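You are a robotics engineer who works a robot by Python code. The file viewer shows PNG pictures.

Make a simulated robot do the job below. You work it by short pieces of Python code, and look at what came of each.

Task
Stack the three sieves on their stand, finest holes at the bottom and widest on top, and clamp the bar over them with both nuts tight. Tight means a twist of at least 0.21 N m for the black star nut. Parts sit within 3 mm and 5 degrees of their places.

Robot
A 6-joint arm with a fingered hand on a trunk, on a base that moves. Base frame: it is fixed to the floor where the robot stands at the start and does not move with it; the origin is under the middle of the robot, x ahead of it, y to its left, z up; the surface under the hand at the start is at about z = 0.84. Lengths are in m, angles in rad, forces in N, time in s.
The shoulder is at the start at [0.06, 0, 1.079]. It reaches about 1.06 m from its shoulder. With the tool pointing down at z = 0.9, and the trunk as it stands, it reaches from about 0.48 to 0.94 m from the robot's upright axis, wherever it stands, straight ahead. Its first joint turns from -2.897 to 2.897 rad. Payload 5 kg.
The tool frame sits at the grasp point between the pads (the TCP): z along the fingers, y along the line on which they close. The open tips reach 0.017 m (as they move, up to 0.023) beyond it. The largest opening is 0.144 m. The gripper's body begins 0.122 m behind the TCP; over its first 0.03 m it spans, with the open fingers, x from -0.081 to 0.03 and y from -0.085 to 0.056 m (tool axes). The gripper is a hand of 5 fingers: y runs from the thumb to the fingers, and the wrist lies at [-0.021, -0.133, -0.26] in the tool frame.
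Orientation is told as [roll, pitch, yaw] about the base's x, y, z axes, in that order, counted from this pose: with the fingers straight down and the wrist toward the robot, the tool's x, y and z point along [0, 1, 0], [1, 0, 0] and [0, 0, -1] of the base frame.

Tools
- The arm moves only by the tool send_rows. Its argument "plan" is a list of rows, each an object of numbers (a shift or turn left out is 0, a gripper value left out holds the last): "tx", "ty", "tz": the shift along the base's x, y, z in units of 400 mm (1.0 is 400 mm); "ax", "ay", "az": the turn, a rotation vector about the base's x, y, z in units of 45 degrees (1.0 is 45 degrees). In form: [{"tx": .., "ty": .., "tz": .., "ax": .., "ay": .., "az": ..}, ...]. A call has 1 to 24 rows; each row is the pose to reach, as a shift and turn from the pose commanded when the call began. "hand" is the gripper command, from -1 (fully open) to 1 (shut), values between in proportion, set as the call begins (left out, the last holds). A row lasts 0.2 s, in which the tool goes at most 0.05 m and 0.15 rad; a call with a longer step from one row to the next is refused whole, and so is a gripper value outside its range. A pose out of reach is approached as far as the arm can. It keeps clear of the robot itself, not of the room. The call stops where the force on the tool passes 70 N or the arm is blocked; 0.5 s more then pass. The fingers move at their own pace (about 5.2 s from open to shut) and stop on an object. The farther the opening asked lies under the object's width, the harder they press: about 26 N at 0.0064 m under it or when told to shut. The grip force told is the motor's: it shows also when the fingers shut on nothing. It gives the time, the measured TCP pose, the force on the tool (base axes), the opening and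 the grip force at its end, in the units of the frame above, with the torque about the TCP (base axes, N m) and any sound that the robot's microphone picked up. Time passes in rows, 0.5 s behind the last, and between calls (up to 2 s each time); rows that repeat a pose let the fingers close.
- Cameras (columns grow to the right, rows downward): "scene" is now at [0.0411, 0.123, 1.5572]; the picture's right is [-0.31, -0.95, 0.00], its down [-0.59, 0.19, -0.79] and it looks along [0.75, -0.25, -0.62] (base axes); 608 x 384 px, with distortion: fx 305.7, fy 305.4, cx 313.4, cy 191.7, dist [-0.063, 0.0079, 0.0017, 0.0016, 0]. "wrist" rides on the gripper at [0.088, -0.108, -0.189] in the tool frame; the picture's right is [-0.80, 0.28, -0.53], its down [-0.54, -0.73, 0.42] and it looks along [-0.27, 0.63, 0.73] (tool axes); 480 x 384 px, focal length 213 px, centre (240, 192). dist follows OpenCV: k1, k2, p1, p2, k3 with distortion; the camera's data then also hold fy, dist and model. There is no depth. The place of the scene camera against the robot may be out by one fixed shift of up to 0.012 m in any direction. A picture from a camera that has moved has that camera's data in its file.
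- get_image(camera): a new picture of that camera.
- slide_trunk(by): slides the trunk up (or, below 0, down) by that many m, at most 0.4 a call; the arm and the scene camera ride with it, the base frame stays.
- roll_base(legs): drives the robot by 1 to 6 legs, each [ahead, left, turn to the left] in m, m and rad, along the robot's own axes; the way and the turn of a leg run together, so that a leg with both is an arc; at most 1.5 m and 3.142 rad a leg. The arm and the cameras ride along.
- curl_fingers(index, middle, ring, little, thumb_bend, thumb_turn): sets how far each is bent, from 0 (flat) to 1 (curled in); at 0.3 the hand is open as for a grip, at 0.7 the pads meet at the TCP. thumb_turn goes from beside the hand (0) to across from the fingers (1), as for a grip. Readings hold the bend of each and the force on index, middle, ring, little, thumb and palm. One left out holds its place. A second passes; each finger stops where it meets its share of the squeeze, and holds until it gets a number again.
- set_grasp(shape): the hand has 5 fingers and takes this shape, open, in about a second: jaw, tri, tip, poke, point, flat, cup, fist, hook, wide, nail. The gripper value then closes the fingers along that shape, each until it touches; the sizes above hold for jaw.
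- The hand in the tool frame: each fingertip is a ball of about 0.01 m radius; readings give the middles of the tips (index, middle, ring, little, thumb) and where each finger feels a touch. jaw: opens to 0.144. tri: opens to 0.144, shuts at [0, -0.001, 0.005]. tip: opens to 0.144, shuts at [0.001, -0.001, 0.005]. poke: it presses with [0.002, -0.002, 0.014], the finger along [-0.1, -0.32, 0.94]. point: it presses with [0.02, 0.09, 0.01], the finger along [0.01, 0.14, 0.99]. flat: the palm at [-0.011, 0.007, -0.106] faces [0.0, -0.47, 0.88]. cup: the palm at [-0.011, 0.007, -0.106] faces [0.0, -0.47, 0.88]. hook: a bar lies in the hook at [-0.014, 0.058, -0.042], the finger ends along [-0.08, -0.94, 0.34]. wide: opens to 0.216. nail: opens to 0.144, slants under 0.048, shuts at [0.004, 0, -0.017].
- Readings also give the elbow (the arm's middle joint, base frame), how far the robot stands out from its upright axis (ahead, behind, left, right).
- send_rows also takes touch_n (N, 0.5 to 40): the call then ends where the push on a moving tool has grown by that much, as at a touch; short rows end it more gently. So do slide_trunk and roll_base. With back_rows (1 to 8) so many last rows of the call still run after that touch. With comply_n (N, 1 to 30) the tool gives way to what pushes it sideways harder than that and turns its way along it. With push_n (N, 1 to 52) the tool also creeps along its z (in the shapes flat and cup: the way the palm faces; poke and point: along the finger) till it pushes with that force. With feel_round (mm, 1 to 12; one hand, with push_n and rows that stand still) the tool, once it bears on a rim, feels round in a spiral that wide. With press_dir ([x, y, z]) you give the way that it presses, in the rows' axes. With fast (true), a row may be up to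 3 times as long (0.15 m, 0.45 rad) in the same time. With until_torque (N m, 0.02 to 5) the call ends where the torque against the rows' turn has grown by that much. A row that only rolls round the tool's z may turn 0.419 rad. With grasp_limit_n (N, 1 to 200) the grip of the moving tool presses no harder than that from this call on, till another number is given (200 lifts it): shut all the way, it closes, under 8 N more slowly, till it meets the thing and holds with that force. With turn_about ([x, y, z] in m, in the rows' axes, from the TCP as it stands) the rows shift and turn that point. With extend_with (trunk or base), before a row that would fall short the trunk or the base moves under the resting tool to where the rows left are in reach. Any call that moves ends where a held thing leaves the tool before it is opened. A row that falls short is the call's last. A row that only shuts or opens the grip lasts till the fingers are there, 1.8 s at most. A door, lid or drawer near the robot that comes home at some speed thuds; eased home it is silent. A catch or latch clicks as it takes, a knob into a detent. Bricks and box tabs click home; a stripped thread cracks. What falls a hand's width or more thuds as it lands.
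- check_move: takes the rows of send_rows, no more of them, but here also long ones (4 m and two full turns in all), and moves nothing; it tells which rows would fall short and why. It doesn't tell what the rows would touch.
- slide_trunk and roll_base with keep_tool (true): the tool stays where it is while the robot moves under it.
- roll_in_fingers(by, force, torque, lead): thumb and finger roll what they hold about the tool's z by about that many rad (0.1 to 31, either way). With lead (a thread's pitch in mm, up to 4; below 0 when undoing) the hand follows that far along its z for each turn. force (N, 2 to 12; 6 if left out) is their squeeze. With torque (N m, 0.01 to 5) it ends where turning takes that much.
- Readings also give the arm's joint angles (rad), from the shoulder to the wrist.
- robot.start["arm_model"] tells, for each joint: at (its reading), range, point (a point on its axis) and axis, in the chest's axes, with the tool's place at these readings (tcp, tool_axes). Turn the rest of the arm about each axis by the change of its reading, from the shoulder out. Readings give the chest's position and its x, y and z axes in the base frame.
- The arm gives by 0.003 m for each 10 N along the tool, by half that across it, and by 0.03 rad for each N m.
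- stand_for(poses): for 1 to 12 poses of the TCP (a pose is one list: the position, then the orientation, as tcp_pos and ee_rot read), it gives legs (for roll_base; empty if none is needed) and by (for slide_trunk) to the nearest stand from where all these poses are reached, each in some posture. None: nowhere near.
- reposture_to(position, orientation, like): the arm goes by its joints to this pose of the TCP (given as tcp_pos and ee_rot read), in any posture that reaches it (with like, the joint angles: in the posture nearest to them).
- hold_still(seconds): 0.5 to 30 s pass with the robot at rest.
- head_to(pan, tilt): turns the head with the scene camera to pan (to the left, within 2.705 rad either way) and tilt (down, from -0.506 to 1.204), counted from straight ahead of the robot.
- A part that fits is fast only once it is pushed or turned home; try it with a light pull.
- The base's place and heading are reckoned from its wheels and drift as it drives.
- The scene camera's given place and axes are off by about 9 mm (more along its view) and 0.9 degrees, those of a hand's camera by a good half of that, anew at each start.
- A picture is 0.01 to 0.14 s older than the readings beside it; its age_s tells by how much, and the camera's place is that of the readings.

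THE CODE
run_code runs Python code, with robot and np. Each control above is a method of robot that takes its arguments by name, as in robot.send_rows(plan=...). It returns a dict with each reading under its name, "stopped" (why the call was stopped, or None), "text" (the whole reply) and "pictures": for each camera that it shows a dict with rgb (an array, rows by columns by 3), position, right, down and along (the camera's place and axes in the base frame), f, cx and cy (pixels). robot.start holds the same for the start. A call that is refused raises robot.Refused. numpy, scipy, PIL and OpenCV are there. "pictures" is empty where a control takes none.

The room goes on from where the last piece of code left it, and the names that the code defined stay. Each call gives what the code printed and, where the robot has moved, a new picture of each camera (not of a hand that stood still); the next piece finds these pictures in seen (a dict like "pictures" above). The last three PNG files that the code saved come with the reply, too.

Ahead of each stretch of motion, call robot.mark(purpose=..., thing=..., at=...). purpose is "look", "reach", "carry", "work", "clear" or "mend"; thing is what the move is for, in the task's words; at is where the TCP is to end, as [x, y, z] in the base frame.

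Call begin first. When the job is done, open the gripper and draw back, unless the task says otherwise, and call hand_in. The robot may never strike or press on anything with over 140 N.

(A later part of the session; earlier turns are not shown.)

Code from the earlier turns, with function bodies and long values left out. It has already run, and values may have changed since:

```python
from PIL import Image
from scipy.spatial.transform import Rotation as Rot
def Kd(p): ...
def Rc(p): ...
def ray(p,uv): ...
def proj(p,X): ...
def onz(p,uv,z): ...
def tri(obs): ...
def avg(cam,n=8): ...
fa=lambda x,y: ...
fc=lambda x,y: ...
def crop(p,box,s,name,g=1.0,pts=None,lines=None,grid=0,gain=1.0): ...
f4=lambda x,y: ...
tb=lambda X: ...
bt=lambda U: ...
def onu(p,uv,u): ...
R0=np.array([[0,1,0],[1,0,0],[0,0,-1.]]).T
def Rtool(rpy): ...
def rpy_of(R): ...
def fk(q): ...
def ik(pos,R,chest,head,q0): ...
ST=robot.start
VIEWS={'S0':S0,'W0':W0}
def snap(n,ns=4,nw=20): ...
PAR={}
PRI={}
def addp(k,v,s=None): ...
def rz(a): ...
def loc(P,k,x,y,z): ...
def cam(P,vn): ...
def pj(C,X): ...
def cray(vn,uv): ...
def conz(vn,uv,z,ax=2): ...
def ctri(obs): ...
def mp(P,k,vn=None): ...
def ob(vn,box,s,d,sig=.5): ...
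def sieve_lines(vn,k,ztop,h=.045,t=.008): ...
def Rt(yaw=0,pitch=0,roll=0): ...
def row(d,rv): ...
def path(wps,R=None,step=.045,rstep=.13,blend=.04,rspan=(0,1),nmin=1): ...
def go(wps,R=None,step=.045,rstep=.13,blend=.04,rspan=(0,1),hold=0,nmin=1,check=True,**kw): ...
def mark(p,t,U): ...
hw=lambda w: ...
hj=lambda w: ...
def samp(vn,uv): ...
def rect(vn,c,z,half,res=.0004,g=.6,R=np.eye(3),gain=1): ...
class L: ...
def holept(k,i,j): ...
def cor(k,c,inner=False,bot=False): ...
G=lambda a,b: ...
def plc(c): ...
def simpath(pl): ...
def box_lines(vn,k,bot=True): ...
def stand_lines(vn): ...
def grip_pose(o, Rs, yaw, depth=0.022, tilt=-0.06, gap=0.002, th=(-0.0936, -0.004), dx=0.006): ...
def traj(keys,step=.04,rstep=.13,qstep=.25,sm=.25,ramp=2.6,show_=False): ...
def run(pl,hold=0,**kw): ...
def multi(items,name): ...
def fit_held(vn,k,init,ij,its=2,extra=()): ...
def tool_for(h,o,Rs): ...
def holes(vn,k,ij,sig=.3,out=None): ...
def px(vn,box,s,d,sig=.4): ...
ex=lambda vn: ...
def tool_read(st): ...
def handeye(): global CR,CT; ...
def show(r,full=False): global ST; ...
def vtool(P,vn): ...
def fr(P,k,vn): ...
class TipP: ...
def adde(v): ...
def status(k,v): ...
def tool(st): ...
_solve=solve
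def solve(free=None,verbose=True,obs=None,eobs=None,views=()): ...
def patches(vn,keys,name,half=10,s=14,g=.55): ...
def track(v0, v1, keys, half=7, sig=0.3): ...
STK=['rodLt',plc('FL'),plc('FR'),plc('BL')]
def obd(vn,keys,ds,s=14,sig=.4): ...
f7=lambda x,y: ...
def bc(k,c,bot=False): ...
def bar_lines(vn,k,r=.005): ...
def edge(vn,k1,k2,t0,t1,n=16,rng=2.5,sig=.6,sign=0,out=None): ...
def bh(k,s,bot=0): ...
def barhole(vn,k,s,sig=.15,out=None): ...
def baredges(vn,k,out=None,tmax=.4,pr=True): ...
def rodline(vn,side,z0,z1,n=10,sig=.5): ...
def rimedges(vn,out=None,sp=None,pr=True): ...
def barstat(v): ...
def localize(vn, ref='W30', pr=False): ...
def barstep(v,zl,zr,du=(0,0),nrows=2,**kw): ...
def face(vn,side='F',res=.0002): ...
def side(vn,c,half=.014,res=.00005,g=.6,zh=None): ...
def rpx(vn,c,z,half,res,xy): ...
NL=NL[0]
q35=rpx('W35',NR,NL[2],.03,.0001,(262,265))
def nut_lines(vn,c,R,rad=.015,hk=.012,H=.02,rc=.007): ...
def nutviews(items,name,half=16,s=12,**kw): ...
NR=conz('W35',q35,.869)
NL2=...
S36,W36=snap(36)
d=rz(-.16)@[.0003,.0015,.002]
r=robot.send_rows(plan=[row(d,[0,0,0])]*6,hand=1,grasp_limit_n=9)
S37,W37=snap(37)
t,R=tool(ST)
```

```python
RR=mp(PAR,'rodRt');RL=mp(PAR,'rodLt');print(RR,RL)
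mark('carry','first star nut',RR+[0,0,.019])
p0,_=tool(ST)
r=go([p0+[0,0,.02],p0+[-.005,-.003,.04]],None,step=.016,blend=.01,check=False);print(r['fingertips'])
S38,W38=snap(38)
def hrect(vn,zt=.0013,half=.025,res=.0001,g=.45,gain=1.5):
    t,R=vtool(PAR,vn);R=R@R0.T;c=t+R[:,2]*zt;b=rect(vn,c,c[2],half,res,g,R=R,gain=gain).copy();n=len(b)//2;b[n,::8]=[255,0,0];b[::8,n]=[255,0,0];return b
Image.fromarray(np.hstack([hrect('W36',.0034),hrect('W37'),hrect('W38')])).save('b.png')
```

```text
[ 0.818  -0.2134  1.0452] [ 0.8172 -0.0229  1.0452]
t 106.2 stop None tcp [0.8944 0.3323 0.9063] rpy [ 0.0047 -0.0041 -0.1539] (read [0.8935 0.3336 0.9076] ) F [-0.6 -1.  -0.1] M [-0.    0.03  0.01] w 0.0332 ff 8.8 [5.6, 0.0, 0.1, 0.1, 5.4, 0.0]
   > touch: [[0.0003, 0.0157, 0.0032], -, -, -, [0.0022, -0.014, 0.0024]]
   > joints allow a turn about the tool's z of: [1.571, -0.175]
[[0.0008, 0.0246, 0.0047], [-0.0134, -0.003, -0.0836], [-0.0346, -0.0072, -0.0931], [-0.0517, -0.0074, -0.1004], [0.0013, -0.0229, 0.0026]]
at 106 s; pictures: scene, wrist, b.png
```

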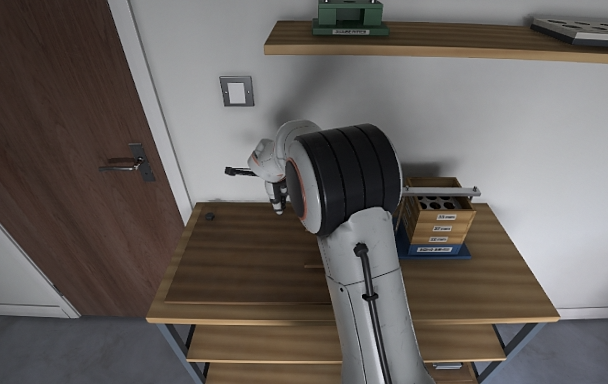

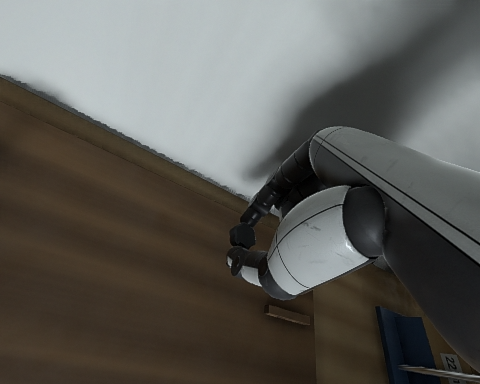

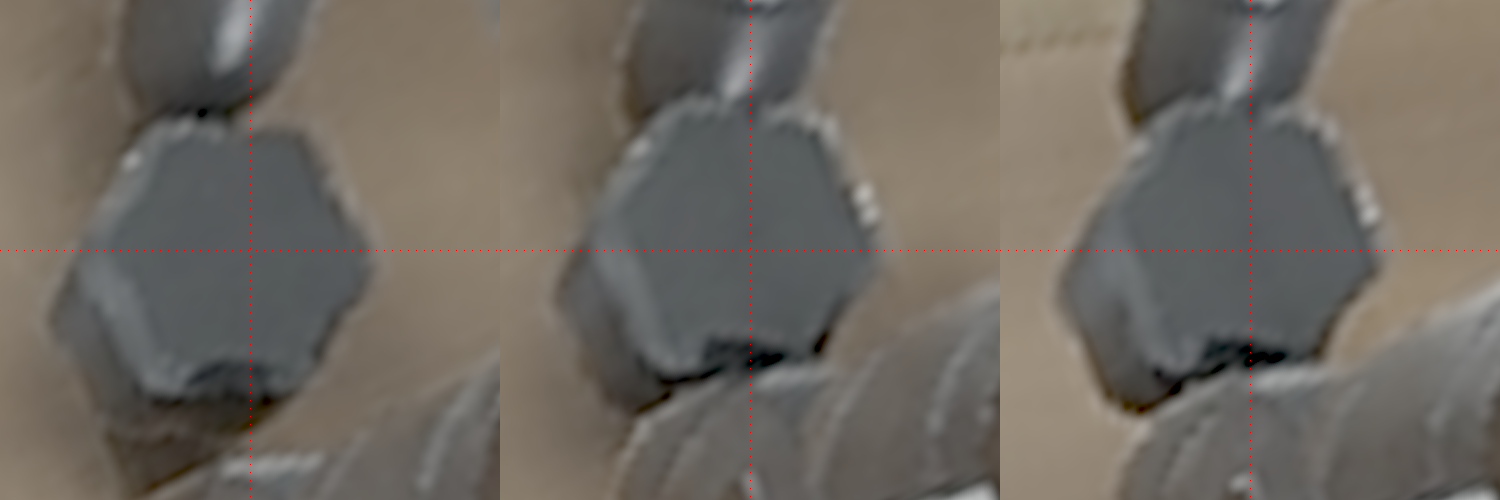

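```python
NOFF=np.array([.0013,.0012,.0187])   # nut's bottom centre in the tool frame
Rn=Rt(.3);pn=RR+[0,0,.006]-Rn@NOFF
pl=traj([([.86,.29,1.0],Rt(-.1)),([.78,.08,1.08],Rt(.05)),([.78,-.16,1.08],Rt(.25)),(pn,Rn)],step=.04,qstep=.27,show_=True)
r=run(pl);print(r['fingertips'],pn)
S39,W39=snap(39)
addp('Pbar',[.8176,-.1184,1.0335,0,0,-np.pi/2],[.001,.001,.001,.003,.003,.01])
crop(W39,(40,60,360,360),4,'a.png',.55,lines=bar_lines('W39','Pbar',.0046)+box_lines('W39','P32b',False),pts=[pj(cam(PAR,'W39'),mp(PAR,k,'W39'))[0] for k in STK+['rodRt']])
crop(W39,(40,60,360,360),4,'c.png',.55)
Image.fromarray(np.hstack([hrect('W38'),hrect('W39')])).save('b.png')
```

```text
rows 18 ikerr 0.0 shelf 0.085 qmin [-0.03  0.02  0.    1.21 -0.82  0.56 -1.56] qmax [1.03 0.54 0.   1.9  0.3  1.29 0.9 ]
[0.89  0.326 0.919] [ 0.   -0.   -0.15]
[0.88  0.314 0.945] [ 0.   -0.   -0.13]
[0.867 0.296 0.978] [ 0.   -0.   -0.11]
[0.853 0.269 1.002] [ 0.   -0.   -0.09]
[0.84  0.236 1.019] [ 0.   -0.   -0.06]
[0.827 0.202 1.033] [ 0.   -0.   -0.04]
[0.814 0.167 1.046] [ 0.   -0.   -0.01]
[0.802 0.132 1.058] [ 0.   -0.    0.01]
[0.792 0.095 1.068] [ 0.   -0.    0.04]
[0.785 0.057 1.075] [ 0.   -0.    0.07]
[0.782 0.018 1.078] [ 0.  -0.   0.1]
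[ 0.78  -0.021  1.08 ] [ 0.   -0.    0.13]
[ 0.78  -0.061  1.08 ] [ 0.   -0.    0.17]
[ 0.781 -0.1    1.08 ] [ 0.  -0.   0.2]
[ 0.783 -0.139  1.079] [ 0.   -0.    0.23]
[ 0.793 -0.177  1.076] [ 0.   -0.    0.27]
[ 0.809 -0.203  1.072] [ 0.   -0.    0.29]
[ 0.817 -0.215  1.07 ] [-0.   0.   0.3]
t 110.4 stop None tcp [ 0.8176 -0.2166  1.0698] rpy [0.0058 0.0061 0.2962] (read [ 0.8168 -0.2165  1.0709] ) F [ 0.  -0.4 -0.4] M [ 0.04  0.03 -0.02] w 0.029 ff 9.1 [6.4, 0.1, 0.0, 0.0, 6.2, 0.0]
   > touch: [[-0.0004, 0.0158, 0.0051], -, -, -, [0.001, -0.0141, 0.0037]]
   > joints allow a turn about the tool's z of: [2.618, -0.698]
[[0.0001, 0.0243, 0.0047], [-0.0134, -0.003, -0.0836], [-0.0357, -0.0057, -0.0926], [-0.0517, -0.0074, -0.1004], [-0.0011, -0.0225, 0.0037]] [ 0.8173 -0.215   1.0699]
at 110 s; pictures: scene, wrist, a.png, c.png, b.png
```

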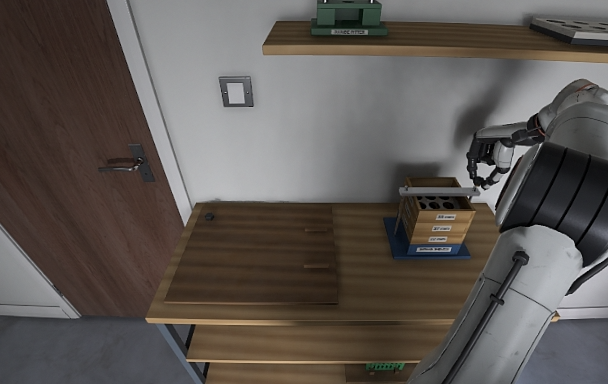

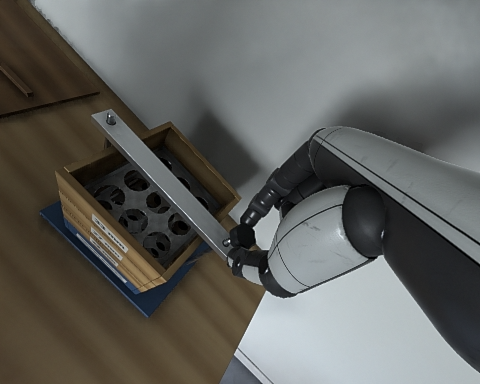

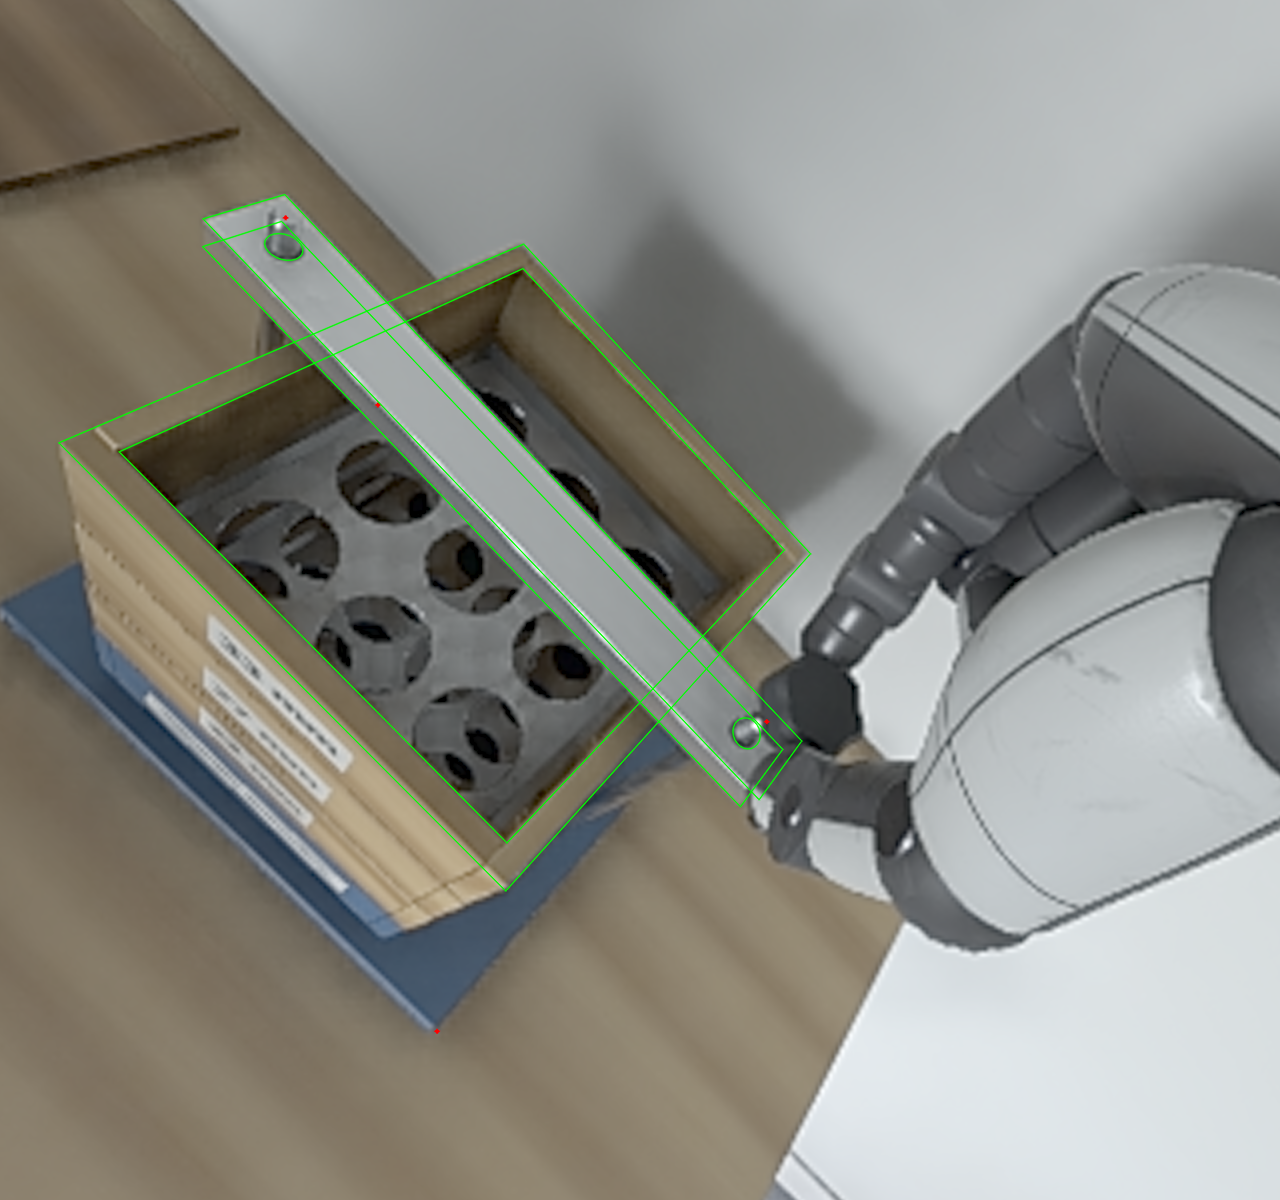

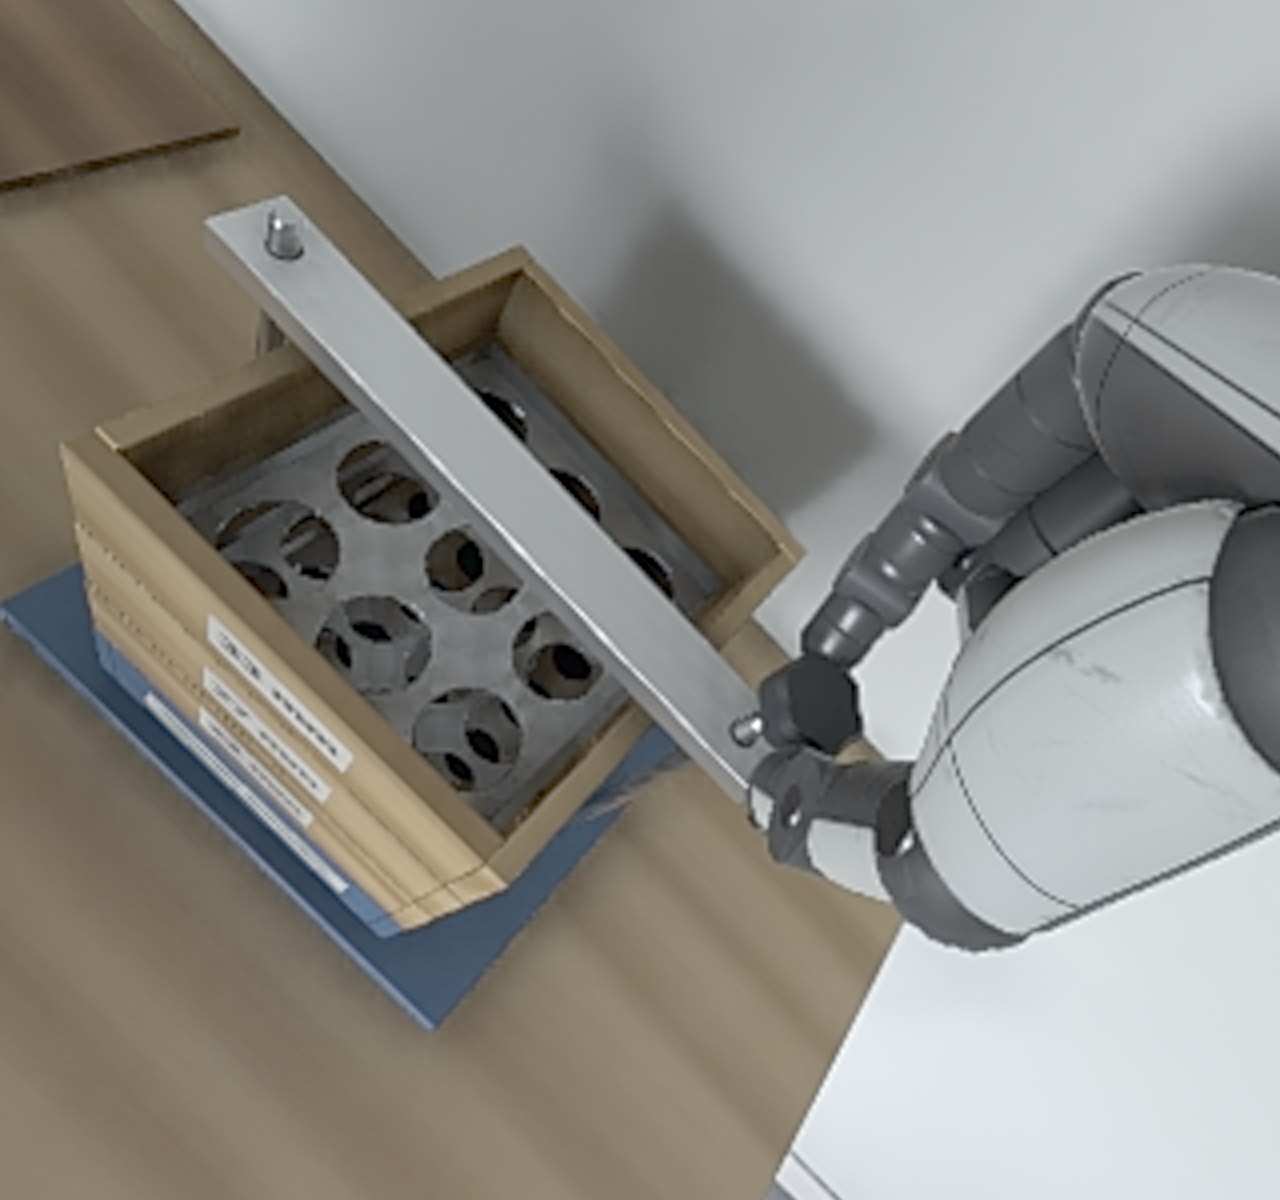

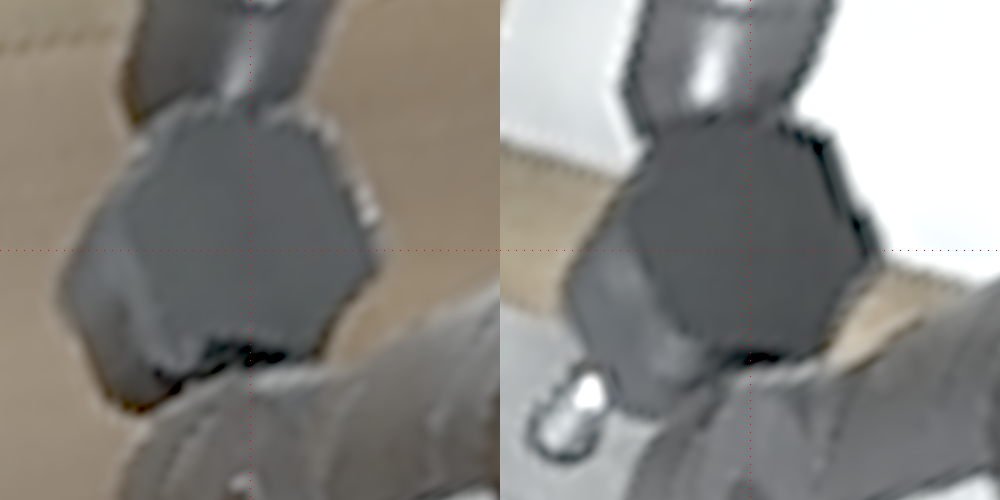

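```python
k='P32b';adde('W39')
ob('W39',(40,60),4,{cor(k,'FL'):(59,443),cor(k,'FL',1):(120,452),cor(k,'BL'):(523,245),cor(k,'BR'):(805,553),cor(k,'FR'):(507,890),cor(k,'FR',1):(504,840),plc('FR'):(437,1028),bc('Pbar','FL'):(287,195),bc('Pbar','FR'):(204,219),bh('Pbar',-1):(284,246),bh('Pbar',1):(745,731)},.45)
print(edge('W39',bc('Pbar','FL'),bc('Pbar','BL'),.03,.85,rng=1.5),edge('W39',bc('Pbar','FR',1),bc('Pbar','BR',1),.03,.95,rng=1.3))
PRI['Pbar']=(np.array([.8176,-.1182,1.0335,0,0,-np.pi/2+.003]),np.array([.0004,.0004,.0005,.001,.001,.003]))
solve(['Pbar','eW39'],views=['W39'])
def localize(vn,ref,sp,pr=False):
    adde(vn);eo=[];s=np.arange(-3,3.01,.25)
    for a,b,t0,t1 in sp:
        for ta,tb_ in[(t0,(t0+t1)/2),((t0+t1)/2,t1)]:
            t=np.linspace(ta,tb_,30)
            def geo(v):
                A=mp(PAR,a,v);q=pj(cam(PAR,v),A+t[:,None]*(mp(PAR,b,v)-A));d=q[-1]-q[0];d/=np.linalg.norm(d);return q,np.array([-d[1],d[0]])
            def prof(v,q,n,e):
                I=samp(v,q[:,None]+(s+e)[None,:,None]*n).mean(0);I=np.gradient(I,axis=0);return I/(np.linalg.norm(I)+1e-9)
            T_=prof(ref,*geo(ref),0);q,n=geo(vn);es=np.arange(-2.5,2.51,.05);c=np.array([(prof(vn,q,n,e)*T_).sum() for e in es]);e=es[c.argmax()]
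            if pr: print(a,b,round(e,2),round(c.max(),2),end='; ')
            if c.max()>.8: eo.append((vn,a,b,t[[15]],q[[15]]+e*n,n[None],.15))
    _solve(['e'+vn],False,[],eo);print('loc',len(eo),PAR['e'+vn])
SPR=[(cor(k,'FL'),cor(k,'FR'),.03,.97),(cor(k,'FL',1),cor(k,'BL',1),.03,.38),(cor(k,'FL',1),cor(k,'BL',1),.68,.97),(cor(k,'BL'),cor(k,'BR'),.03,.97),(cor(k,'FR'),cor(k,'BR'),.03,.38),(cor(k,'FR'),cor(k,'BR'),.78,.97),(plc('FL'),plc('FR'),.1,.95),(plc('FR'),plc('BR'),.03,.4)]
def nutstat(v,rod):
    t,R=vtool(PAR,v);d=t+R@NOFF-rod;print('tool',t,rpy_of(R),'nut bottom - rod top (mm)',(d*1e3).round(2));return d
NOFF=np.array([.0005,.0009,.0187]);d=nutstat('W39',RR)
def nutpics(n,name='b.png',yaw=-.08):
    t,R=vtool(PAR,'W%s'%n);Rh=R@R0.T@rz(yaw);c=t+R@NOFF+Rh[:,2]*.02
    nutviews([('W%s'%n,c,Rh),('S%s'%n,c,Rh)],name,half=24,s=12)
nutpics(39,'a.png')
r=robot.send_rows(plan=[row([-.7*d[0],-.7*d[1],z],[0,0,0]) for z in(-.002,-.004)]);show(r)
S40,W40=snap(40);localize('W40','W39',SPR);d=nutstat('W40',RR);nutpics(40)
```

```text
[-0.1 -0.1 -0.1 -0.1 -0.1 -0.1 -0.2 -0.2  0.  -0.1 -0.1  0.1 -0.   0.   0.1  0.3] [-0.2 -0.3  0.   0.  -0.1  0.2  0.1 -0.1  0.   0.2  0.1  1.3  0.1  0.2  0.2  0.1]
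Pbar [ 0.8177 -0.1183  1.0334  0.0001  0.0001 -1.5714]
eW39 [-0.0003 -0.0003  0.0008 -0.0005  0.0001  0.    ]
  res W39 P32b:BR [1.1 0.1]
tool [ 0.8173 -0.217   1.0705] [0.0053 0.0063 0.2963] nut bottom - rod top (mm) [-0.16 -2.82  6.59]
t 111.7 stop None tcp [ 0.8184 -0.212   1.0669] rpy [-0.0041  0.0007  0.2981] (read [ 0.8165 -0.2134  1.0678] ) F [-0.5 -0.2  0. ] M [0. 0. 0.] w 0.029 ff 9.2 [6.4, 0.0, 0.0, 0.0, 6.2, 0.1]
   > touch: [[-0.0007, 0.016, 0.0053], -, -, -, [0.0011, -0.0142, 0.0035]]
   > joints allow a turn about the tool's z of: [2.618, -0.698]
loc 16 [-0.0005 -0.0013  0.001  -0.0003  0.0002 -0.0012]
tool [ 0.8178 -0.2135  1.0679] [-0.0044  0.001   0.297 ] nut bottom - rod top (mm) [0.49 0.52 3.92]
at 112 s; pictures: scene, wrist, a.png, b.png
```

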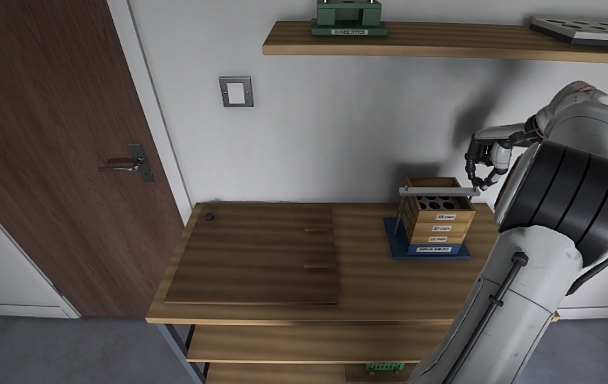

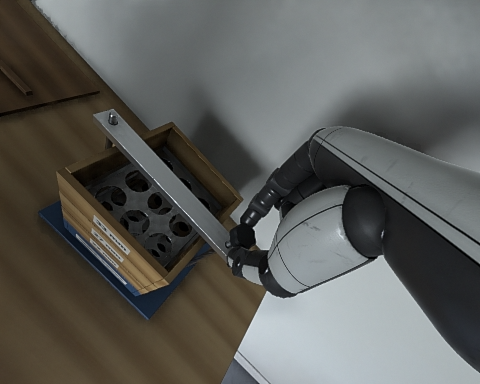

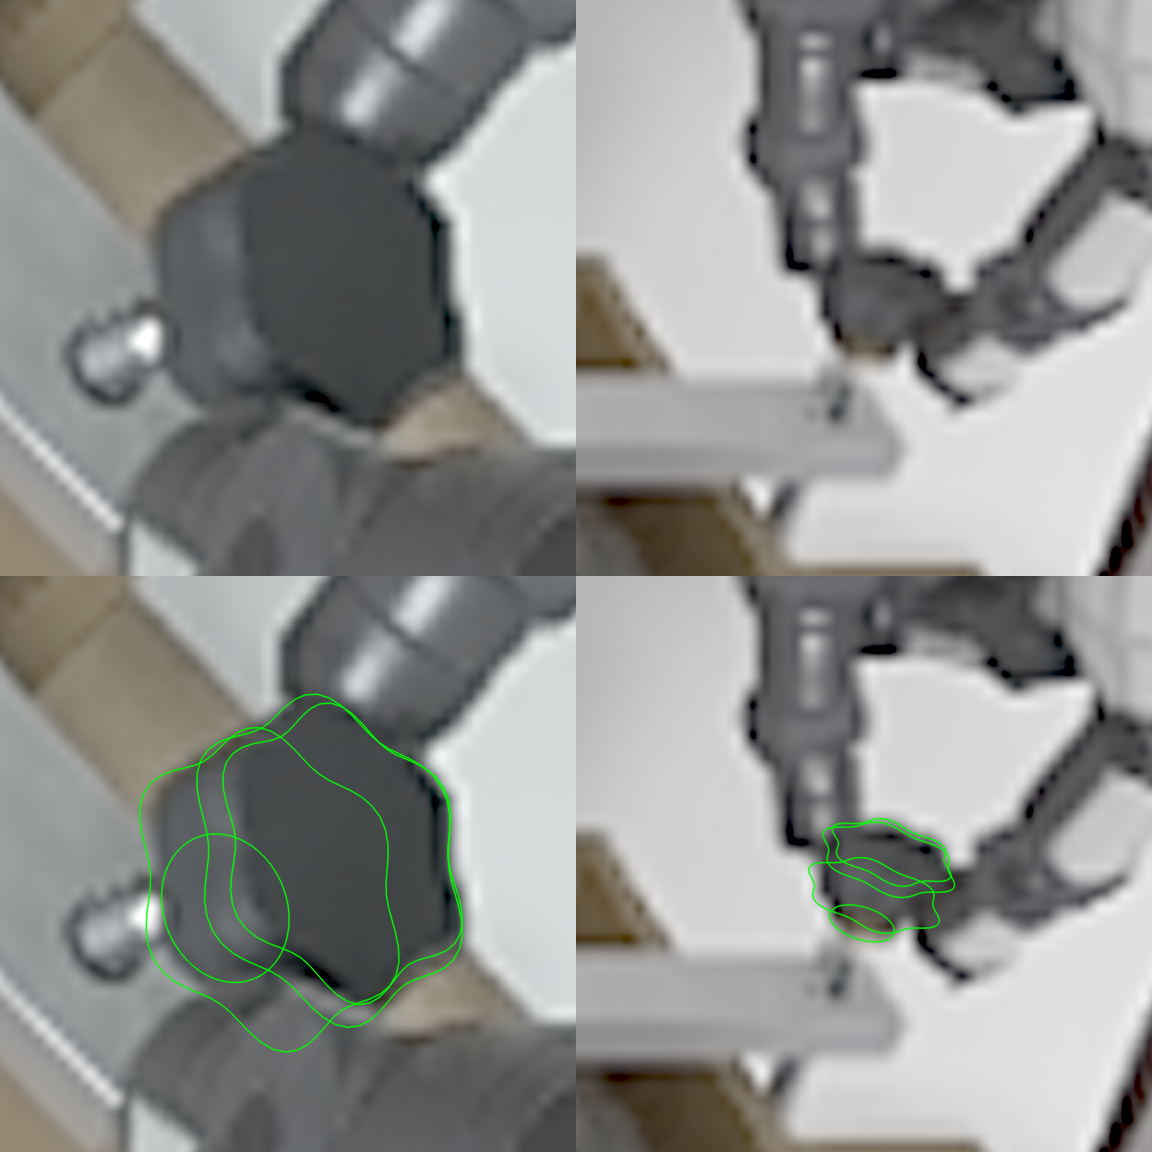

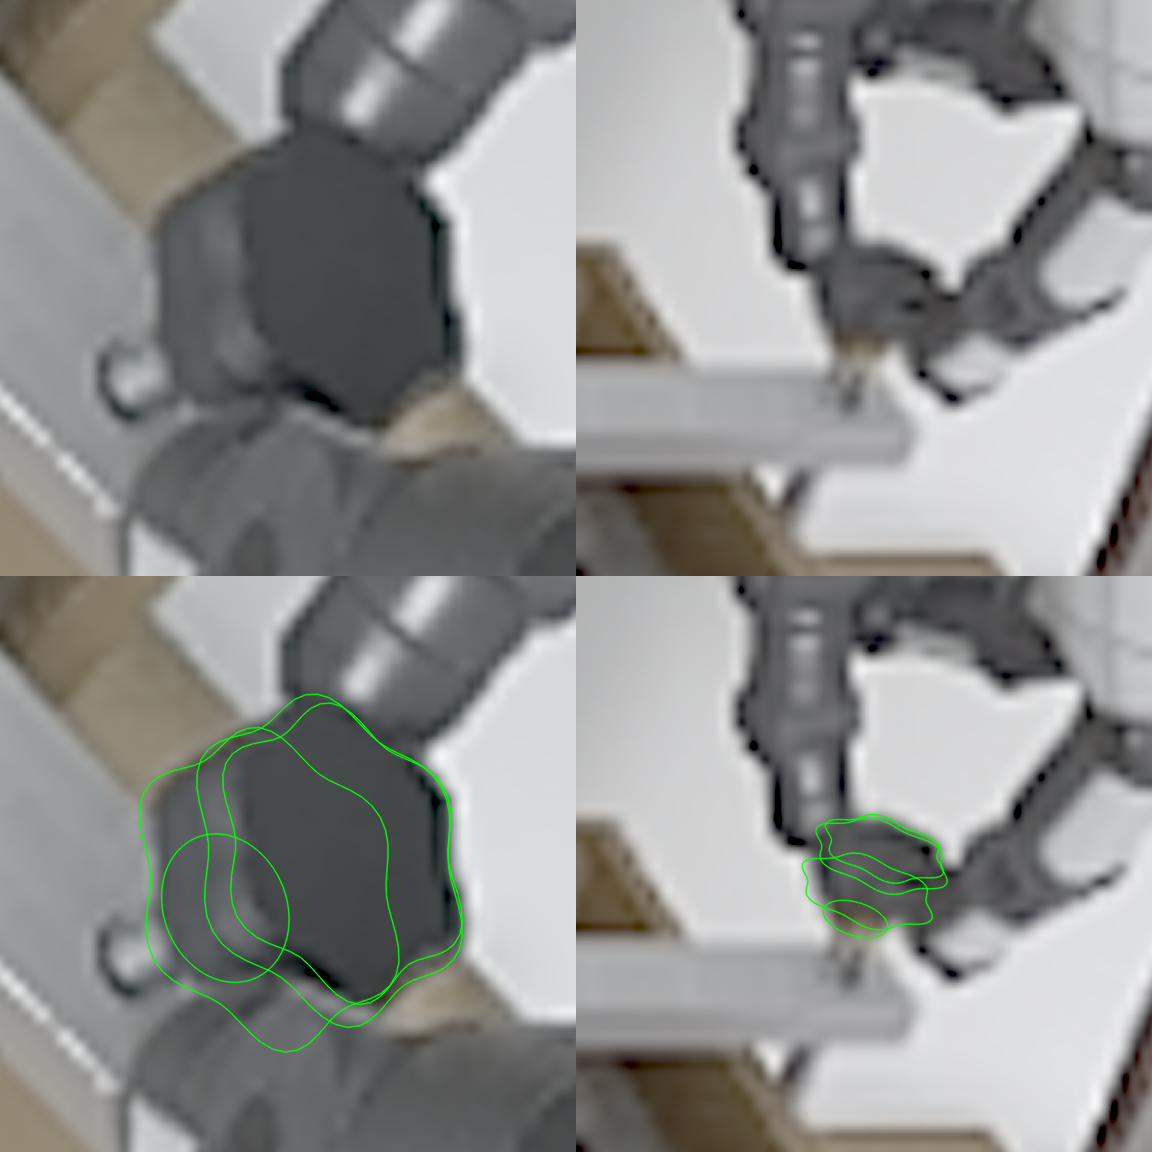

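```python
NOFF=np.array([0,.0009,.0187])
r=robot.send_rows(plan=[row([-.0003,0,-z],[0,0,0]) for z in np.arange(.0015,.0125,.0015)],touch_n=2);show(r)
S41,W41=snap(41);localize('W41','W39',SPR);d=nutstat('W41',RR);nutpics(41)
```

```text
t 113.8 stop stopped in row 8: the force on the tool changed by as much as was asked; the commanded pose now lies on the row's line, as far along as the tool got tcp [ 0.817  -0.214   1.0568] rpy [-0.0034  0.0018  0.2971] (read [ 0.8165 -0.2133  1.0576] ) F [ 0.8 -1.6 -0.8] M [ 0.01 -0.04  0.01] w 0.029 ff 8.8 [5.9, 0.1, 0.0, 0.0, 6.3, 0.0]
   > touch: [[-0.0011, 0.0161, 0.0047], -, -, -, [0.0018, -0.014, 0.0037]]
   > joints allow a turn about the tool's z of: [2.618, -0.698]
   > stopped in row 8: the force on the tool changed by as much as was asked; the commanded pose now lies on the row's line, as far along as the tool got
loc 16 [ 0.0004  0.0003  0.0008  0.0008 -0.0002 -0.0002]
tool [ 0.8174 -0.2135  1.0576] [-0.0027  0.0013  0.2969] nut bottom - rod top (mm) [ 0.24  0.07 -6.32]
at 114 s; pictures: scene, wrist, b.png
```

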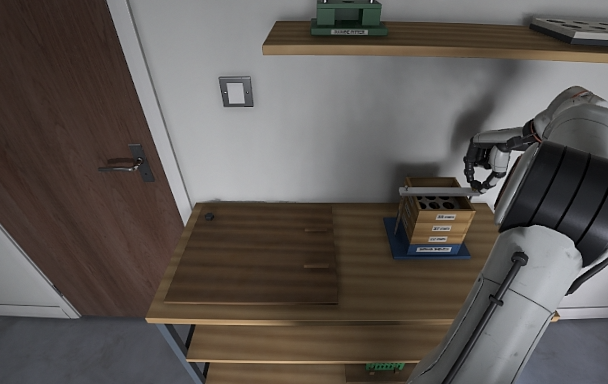

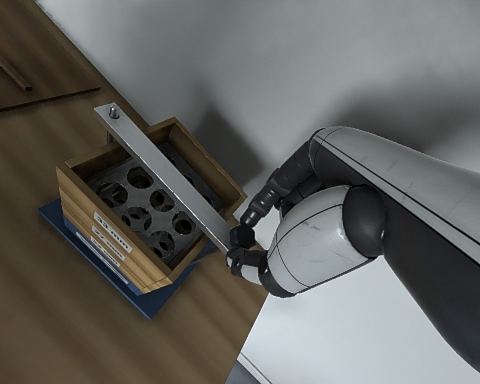

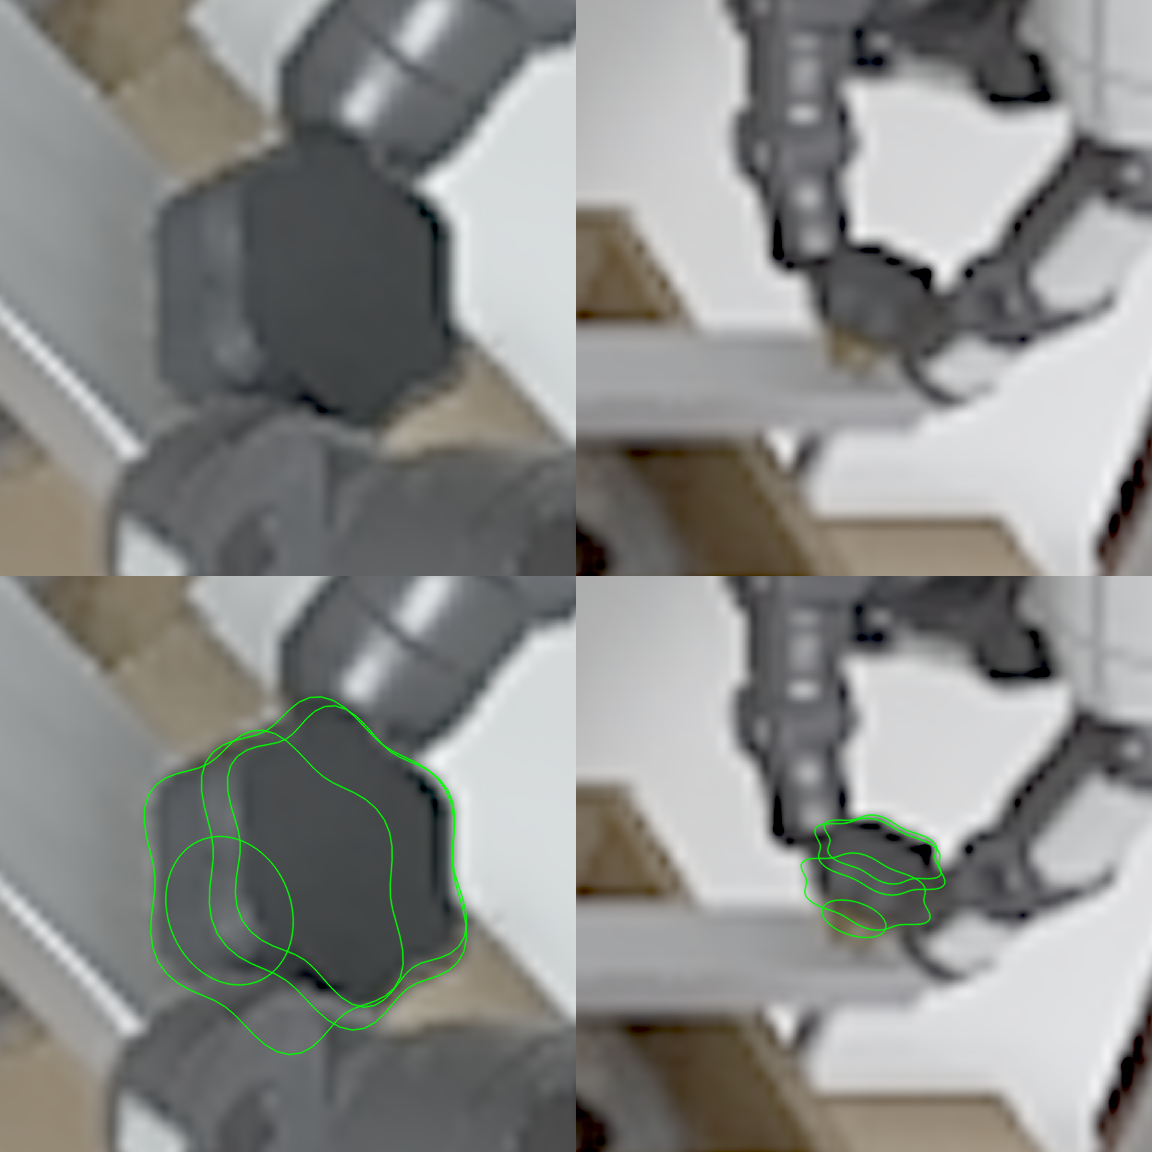

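```python
mark('work','first star nut',RR+[0,0,.007])
r=robot.roll_in_fingers(by=6.3,force=6,lead=1.25);show(r);print(r['fingertips'])
S42,W42=snap(42);localize('W42','W39',SPR);d=nutstat('W42',RR)
def rodrect(vn,rod,z,half=.025,res=.0001,g=.45,gain=1.5):
    b=rect(vn,rod,z,half,res,g,gain=gain).copy();n=len(b)//2;b[n,::8]=[255,0,0];b[::8,n]=[255,0,0];return b
Image.fromarray(np.hstack([rodrect('W41',RR,1.059),rodrect('W42',RR,1.059)])).save('a.png')
multi([(S41,(455,165,505,215),12,.6),(S42,(455,165,505,215),12,.6)],'b.png')
```

```text
t 134.3 stop None tcp [ 0.8174 -0.2126  1.0567] rpy [-0.0029  0.0028  0.297 ] (read [ 0.8167 -0.2127  1.0569] ) F [-0.2  0.  -0.1] M [-0.01  0.01  0.02] w 0.0361 ff 0.1 [0.0, 0.1, 0.0, 0.0, 0.0, 0.0]
   > fingers rolled: 6.301
   > strokes: 10
[[0.0049, 0.0268, 0.0055], [-0.0135, -0.0038, -0.0734], [-0.0348, -0.0079, -0.0841], [-0.0514, -0.0094, -0.0928], [-0.0057, -0.0259, 0.0041]]
loc 15 [-0.0003 -0.0007 -0.0001  0.0005 -0.     -0.0009]
tool [ 0.8171 -0.2133  1.0566] [-0.0025  0.0027  0.2961] nut bottom - rod top (mm) [-0.09  0.28 -7.37]
at 134 s; pictures: scene, wrist, a.png, b.png
```

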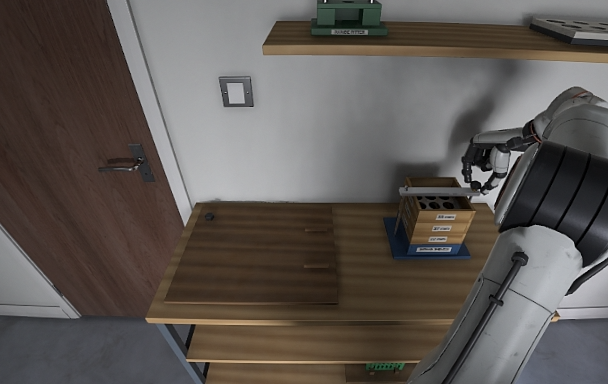

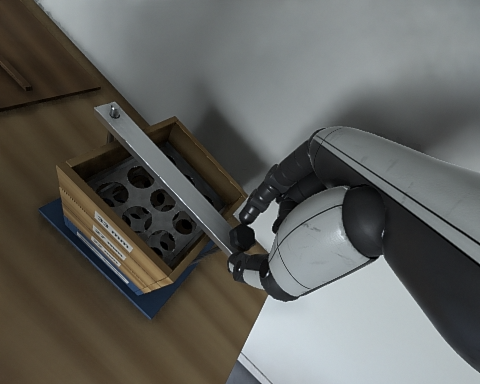

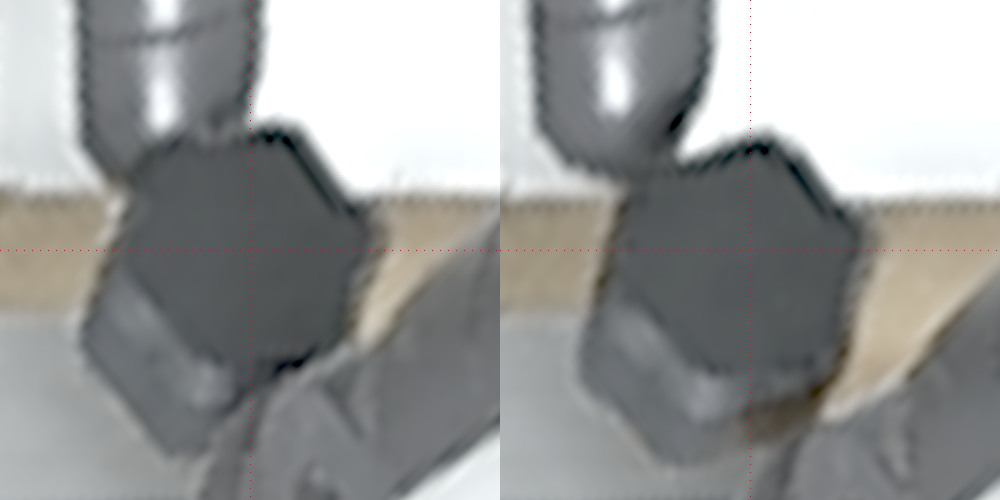

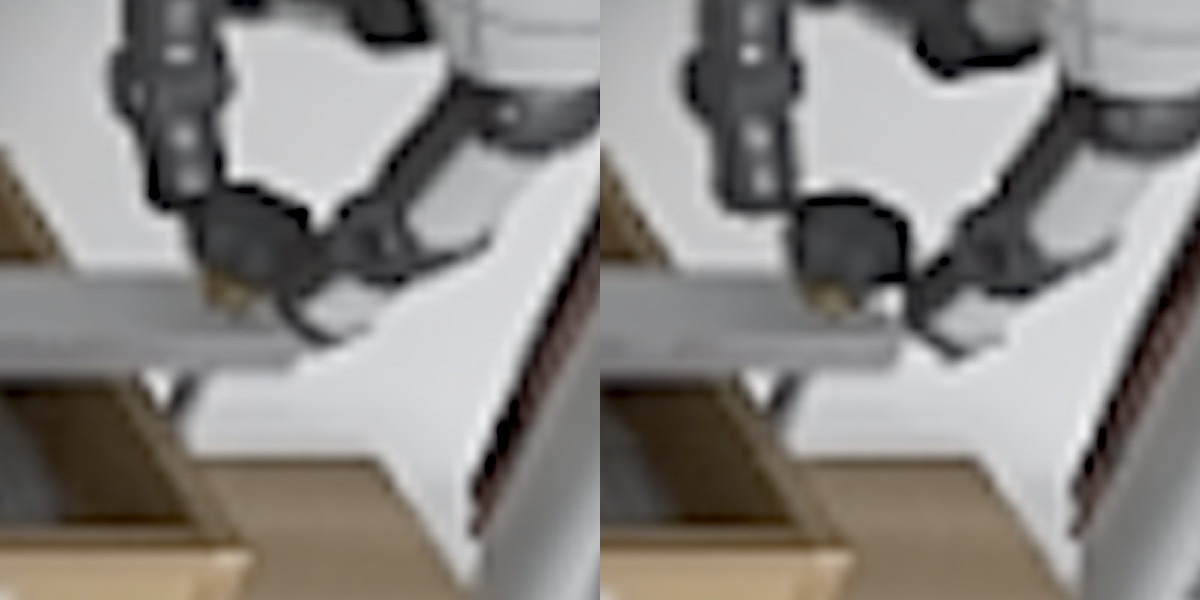

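```python
r=robot.roll_in_fingers(by=12.6,force=6,lead=1.25);show(r)
S43,W43=snap(43);localize('W43','W39',SPR);d=nutstat('W43',RR)
def barlift(v): return (edge(v,bc('Pbar','FL'),bc('Pbar','BL'),.03,.25,n=8,rng=4,out=[]).mean().round(2),edge(v,bc('Pbar','FL'),bc('Pbar','FR'),.45,.9,n=5,rng=4,out=[]).mean().round(2))
print([barlift(v) for v in['W39','W41','W42','W43']])
Image.fromarray(np.hstack([rodrect(v,RR,1.059) for v in['W41','W42','W43']])).save('a.png')
multi([(S42,(455,165,505,215),10,.6),(S43,(455,165,505,215),10,.6),(W43,(85,90,135,140),10,.6)],'b.png')
```

```text
t 172.5 stop None tcp [ 0.8176 -0.2129  1.0527] rpy [-0.0021  0.0028  0.2969] (read [ 0.8162 -0.2131  1.054 ] ) F [ 0.9 -0.4 -0.3] M [-0.03  0.01  0.01] w 0.0289 ff 0.0 [0.0, 0.1, 0.0, 0.0, 0.0, 0.0]
   > mean force: [-0.16, -0.5, 0.18]
   > fingers rolled: 12.619
   > strokes: 18
loc 15 [-0.0001 -0.0008  0.0012  0.0015 -0.0006 -0.0018]
tool [ 0.8176 -0.2136  1.0539] [-0.0008  0.0018  0.2951] nut bottom - rod top (mm) [  0.39   0.04 -10.08]
[(np.float64(-0.06), np.float64(-0.28)), (np.float64(-0.06), np.float64(-0.34)), (np.float64(-0.12), np.float64(-0.44)), (np.float64(-3.39), np.float64(4.0))]
at 173 s; pictures: scene, wrist, a.png, b.png
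```

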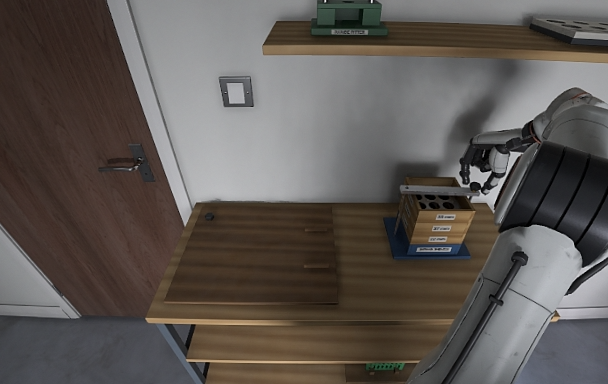

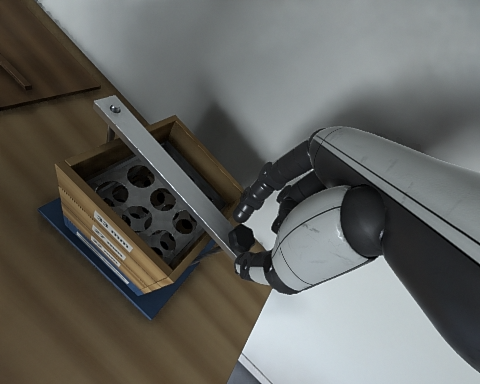

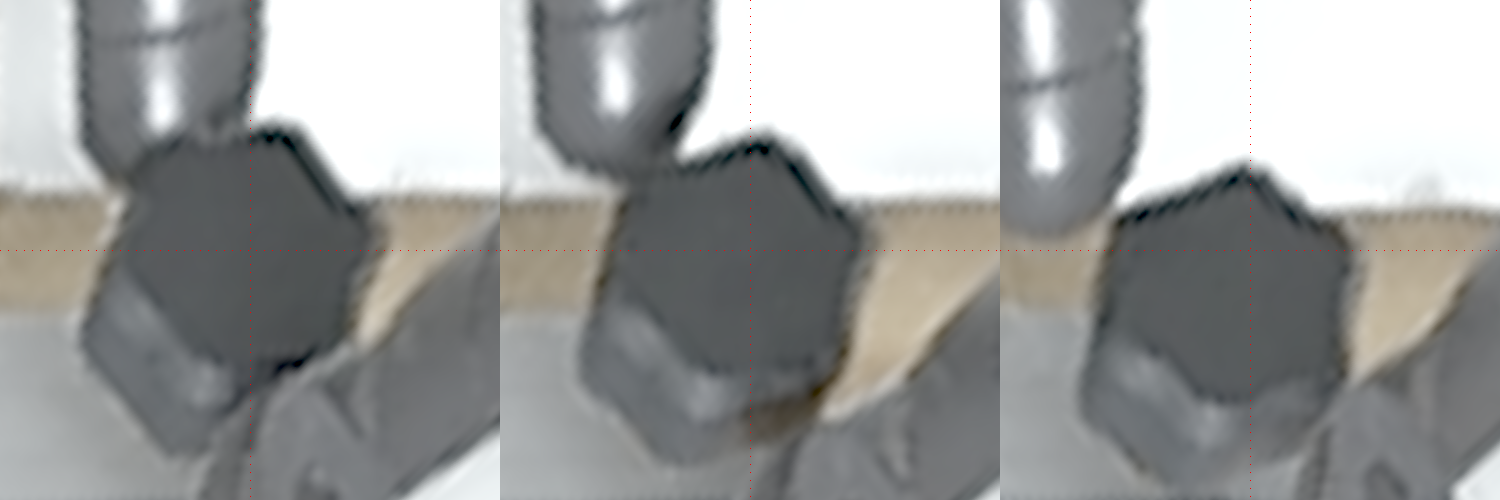

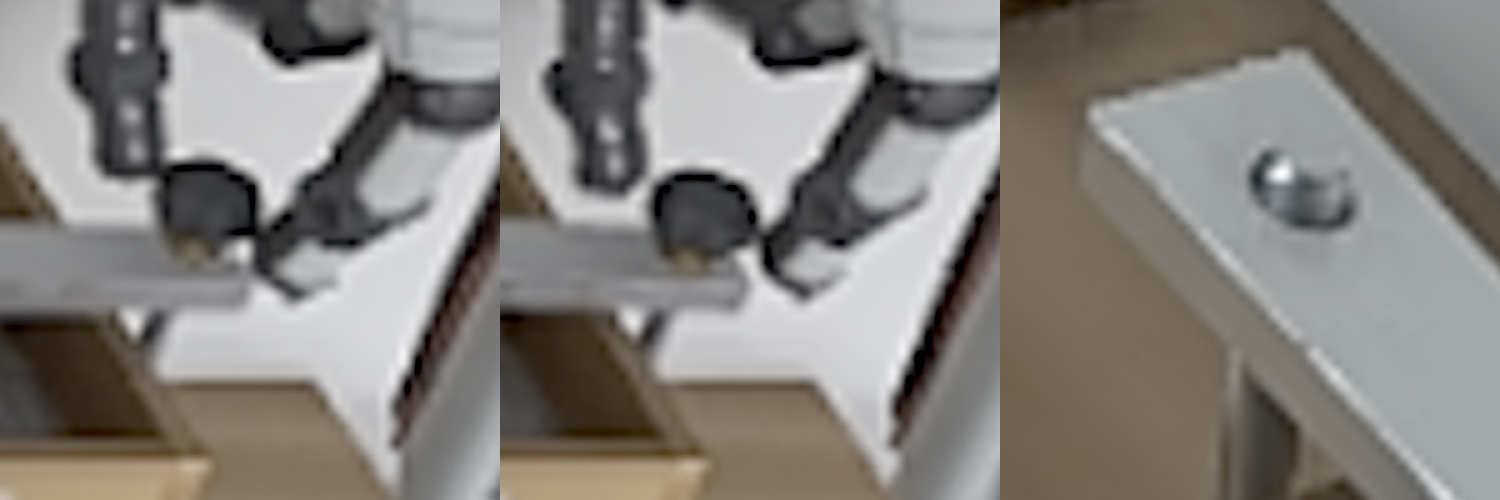

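```python
def bartilt(v,pr=True):
    # tilt of the bar about the right rim edge, from its back top edge and its left end
    o,R=fr(PAR,'Pbar',v);piv=np.array([o[0],-.1933,1.0222]);C=cam(PAR,v);best=[]
    A=np.array([[x,PAR['bw'][0],0] for x in np.linspace(-.105,-.03,30)])@R.T+o;E=np.array([[-PAR['bl'][0],y,0] for y in np.linspace(-.009,.009,10)])@R.T+o
    ths=np.arange(-.01,.07,.0005)
    for th_ in ths:
        Q=Rot.from_rotvec([th_,0,0]).as_matrix();sc=0
        for X,dn in[(A,[.0008,0,0]),(E,[0,.0012,0])]:
            Y=(X-piv)@Q.T+piv;sc+=(samp(v,pj(C,Y-dn))-samp(v,pj(C,Y+dn))).mean()
        best.append(sc)
    th_=ths[np.argmax(best)]
    if pr: print(v,'bar tilt',round(th_,4),'lift at left rod mm',round(th_*170,1))
    return th_
for v in['W39','W42','W43']: bartilt(v)
crop(S43,(385,165,505,225),10,'a.png',.6)
```

```text
W39 bar tilt -0.0005 lift at left rod mm -0.1
W42 bar tilt -0.001 lift at left rod mm -0.2
W43 bar tilt 0.0415 lift at left rod mm 7.1
at 173 s; pictures: a.png
```

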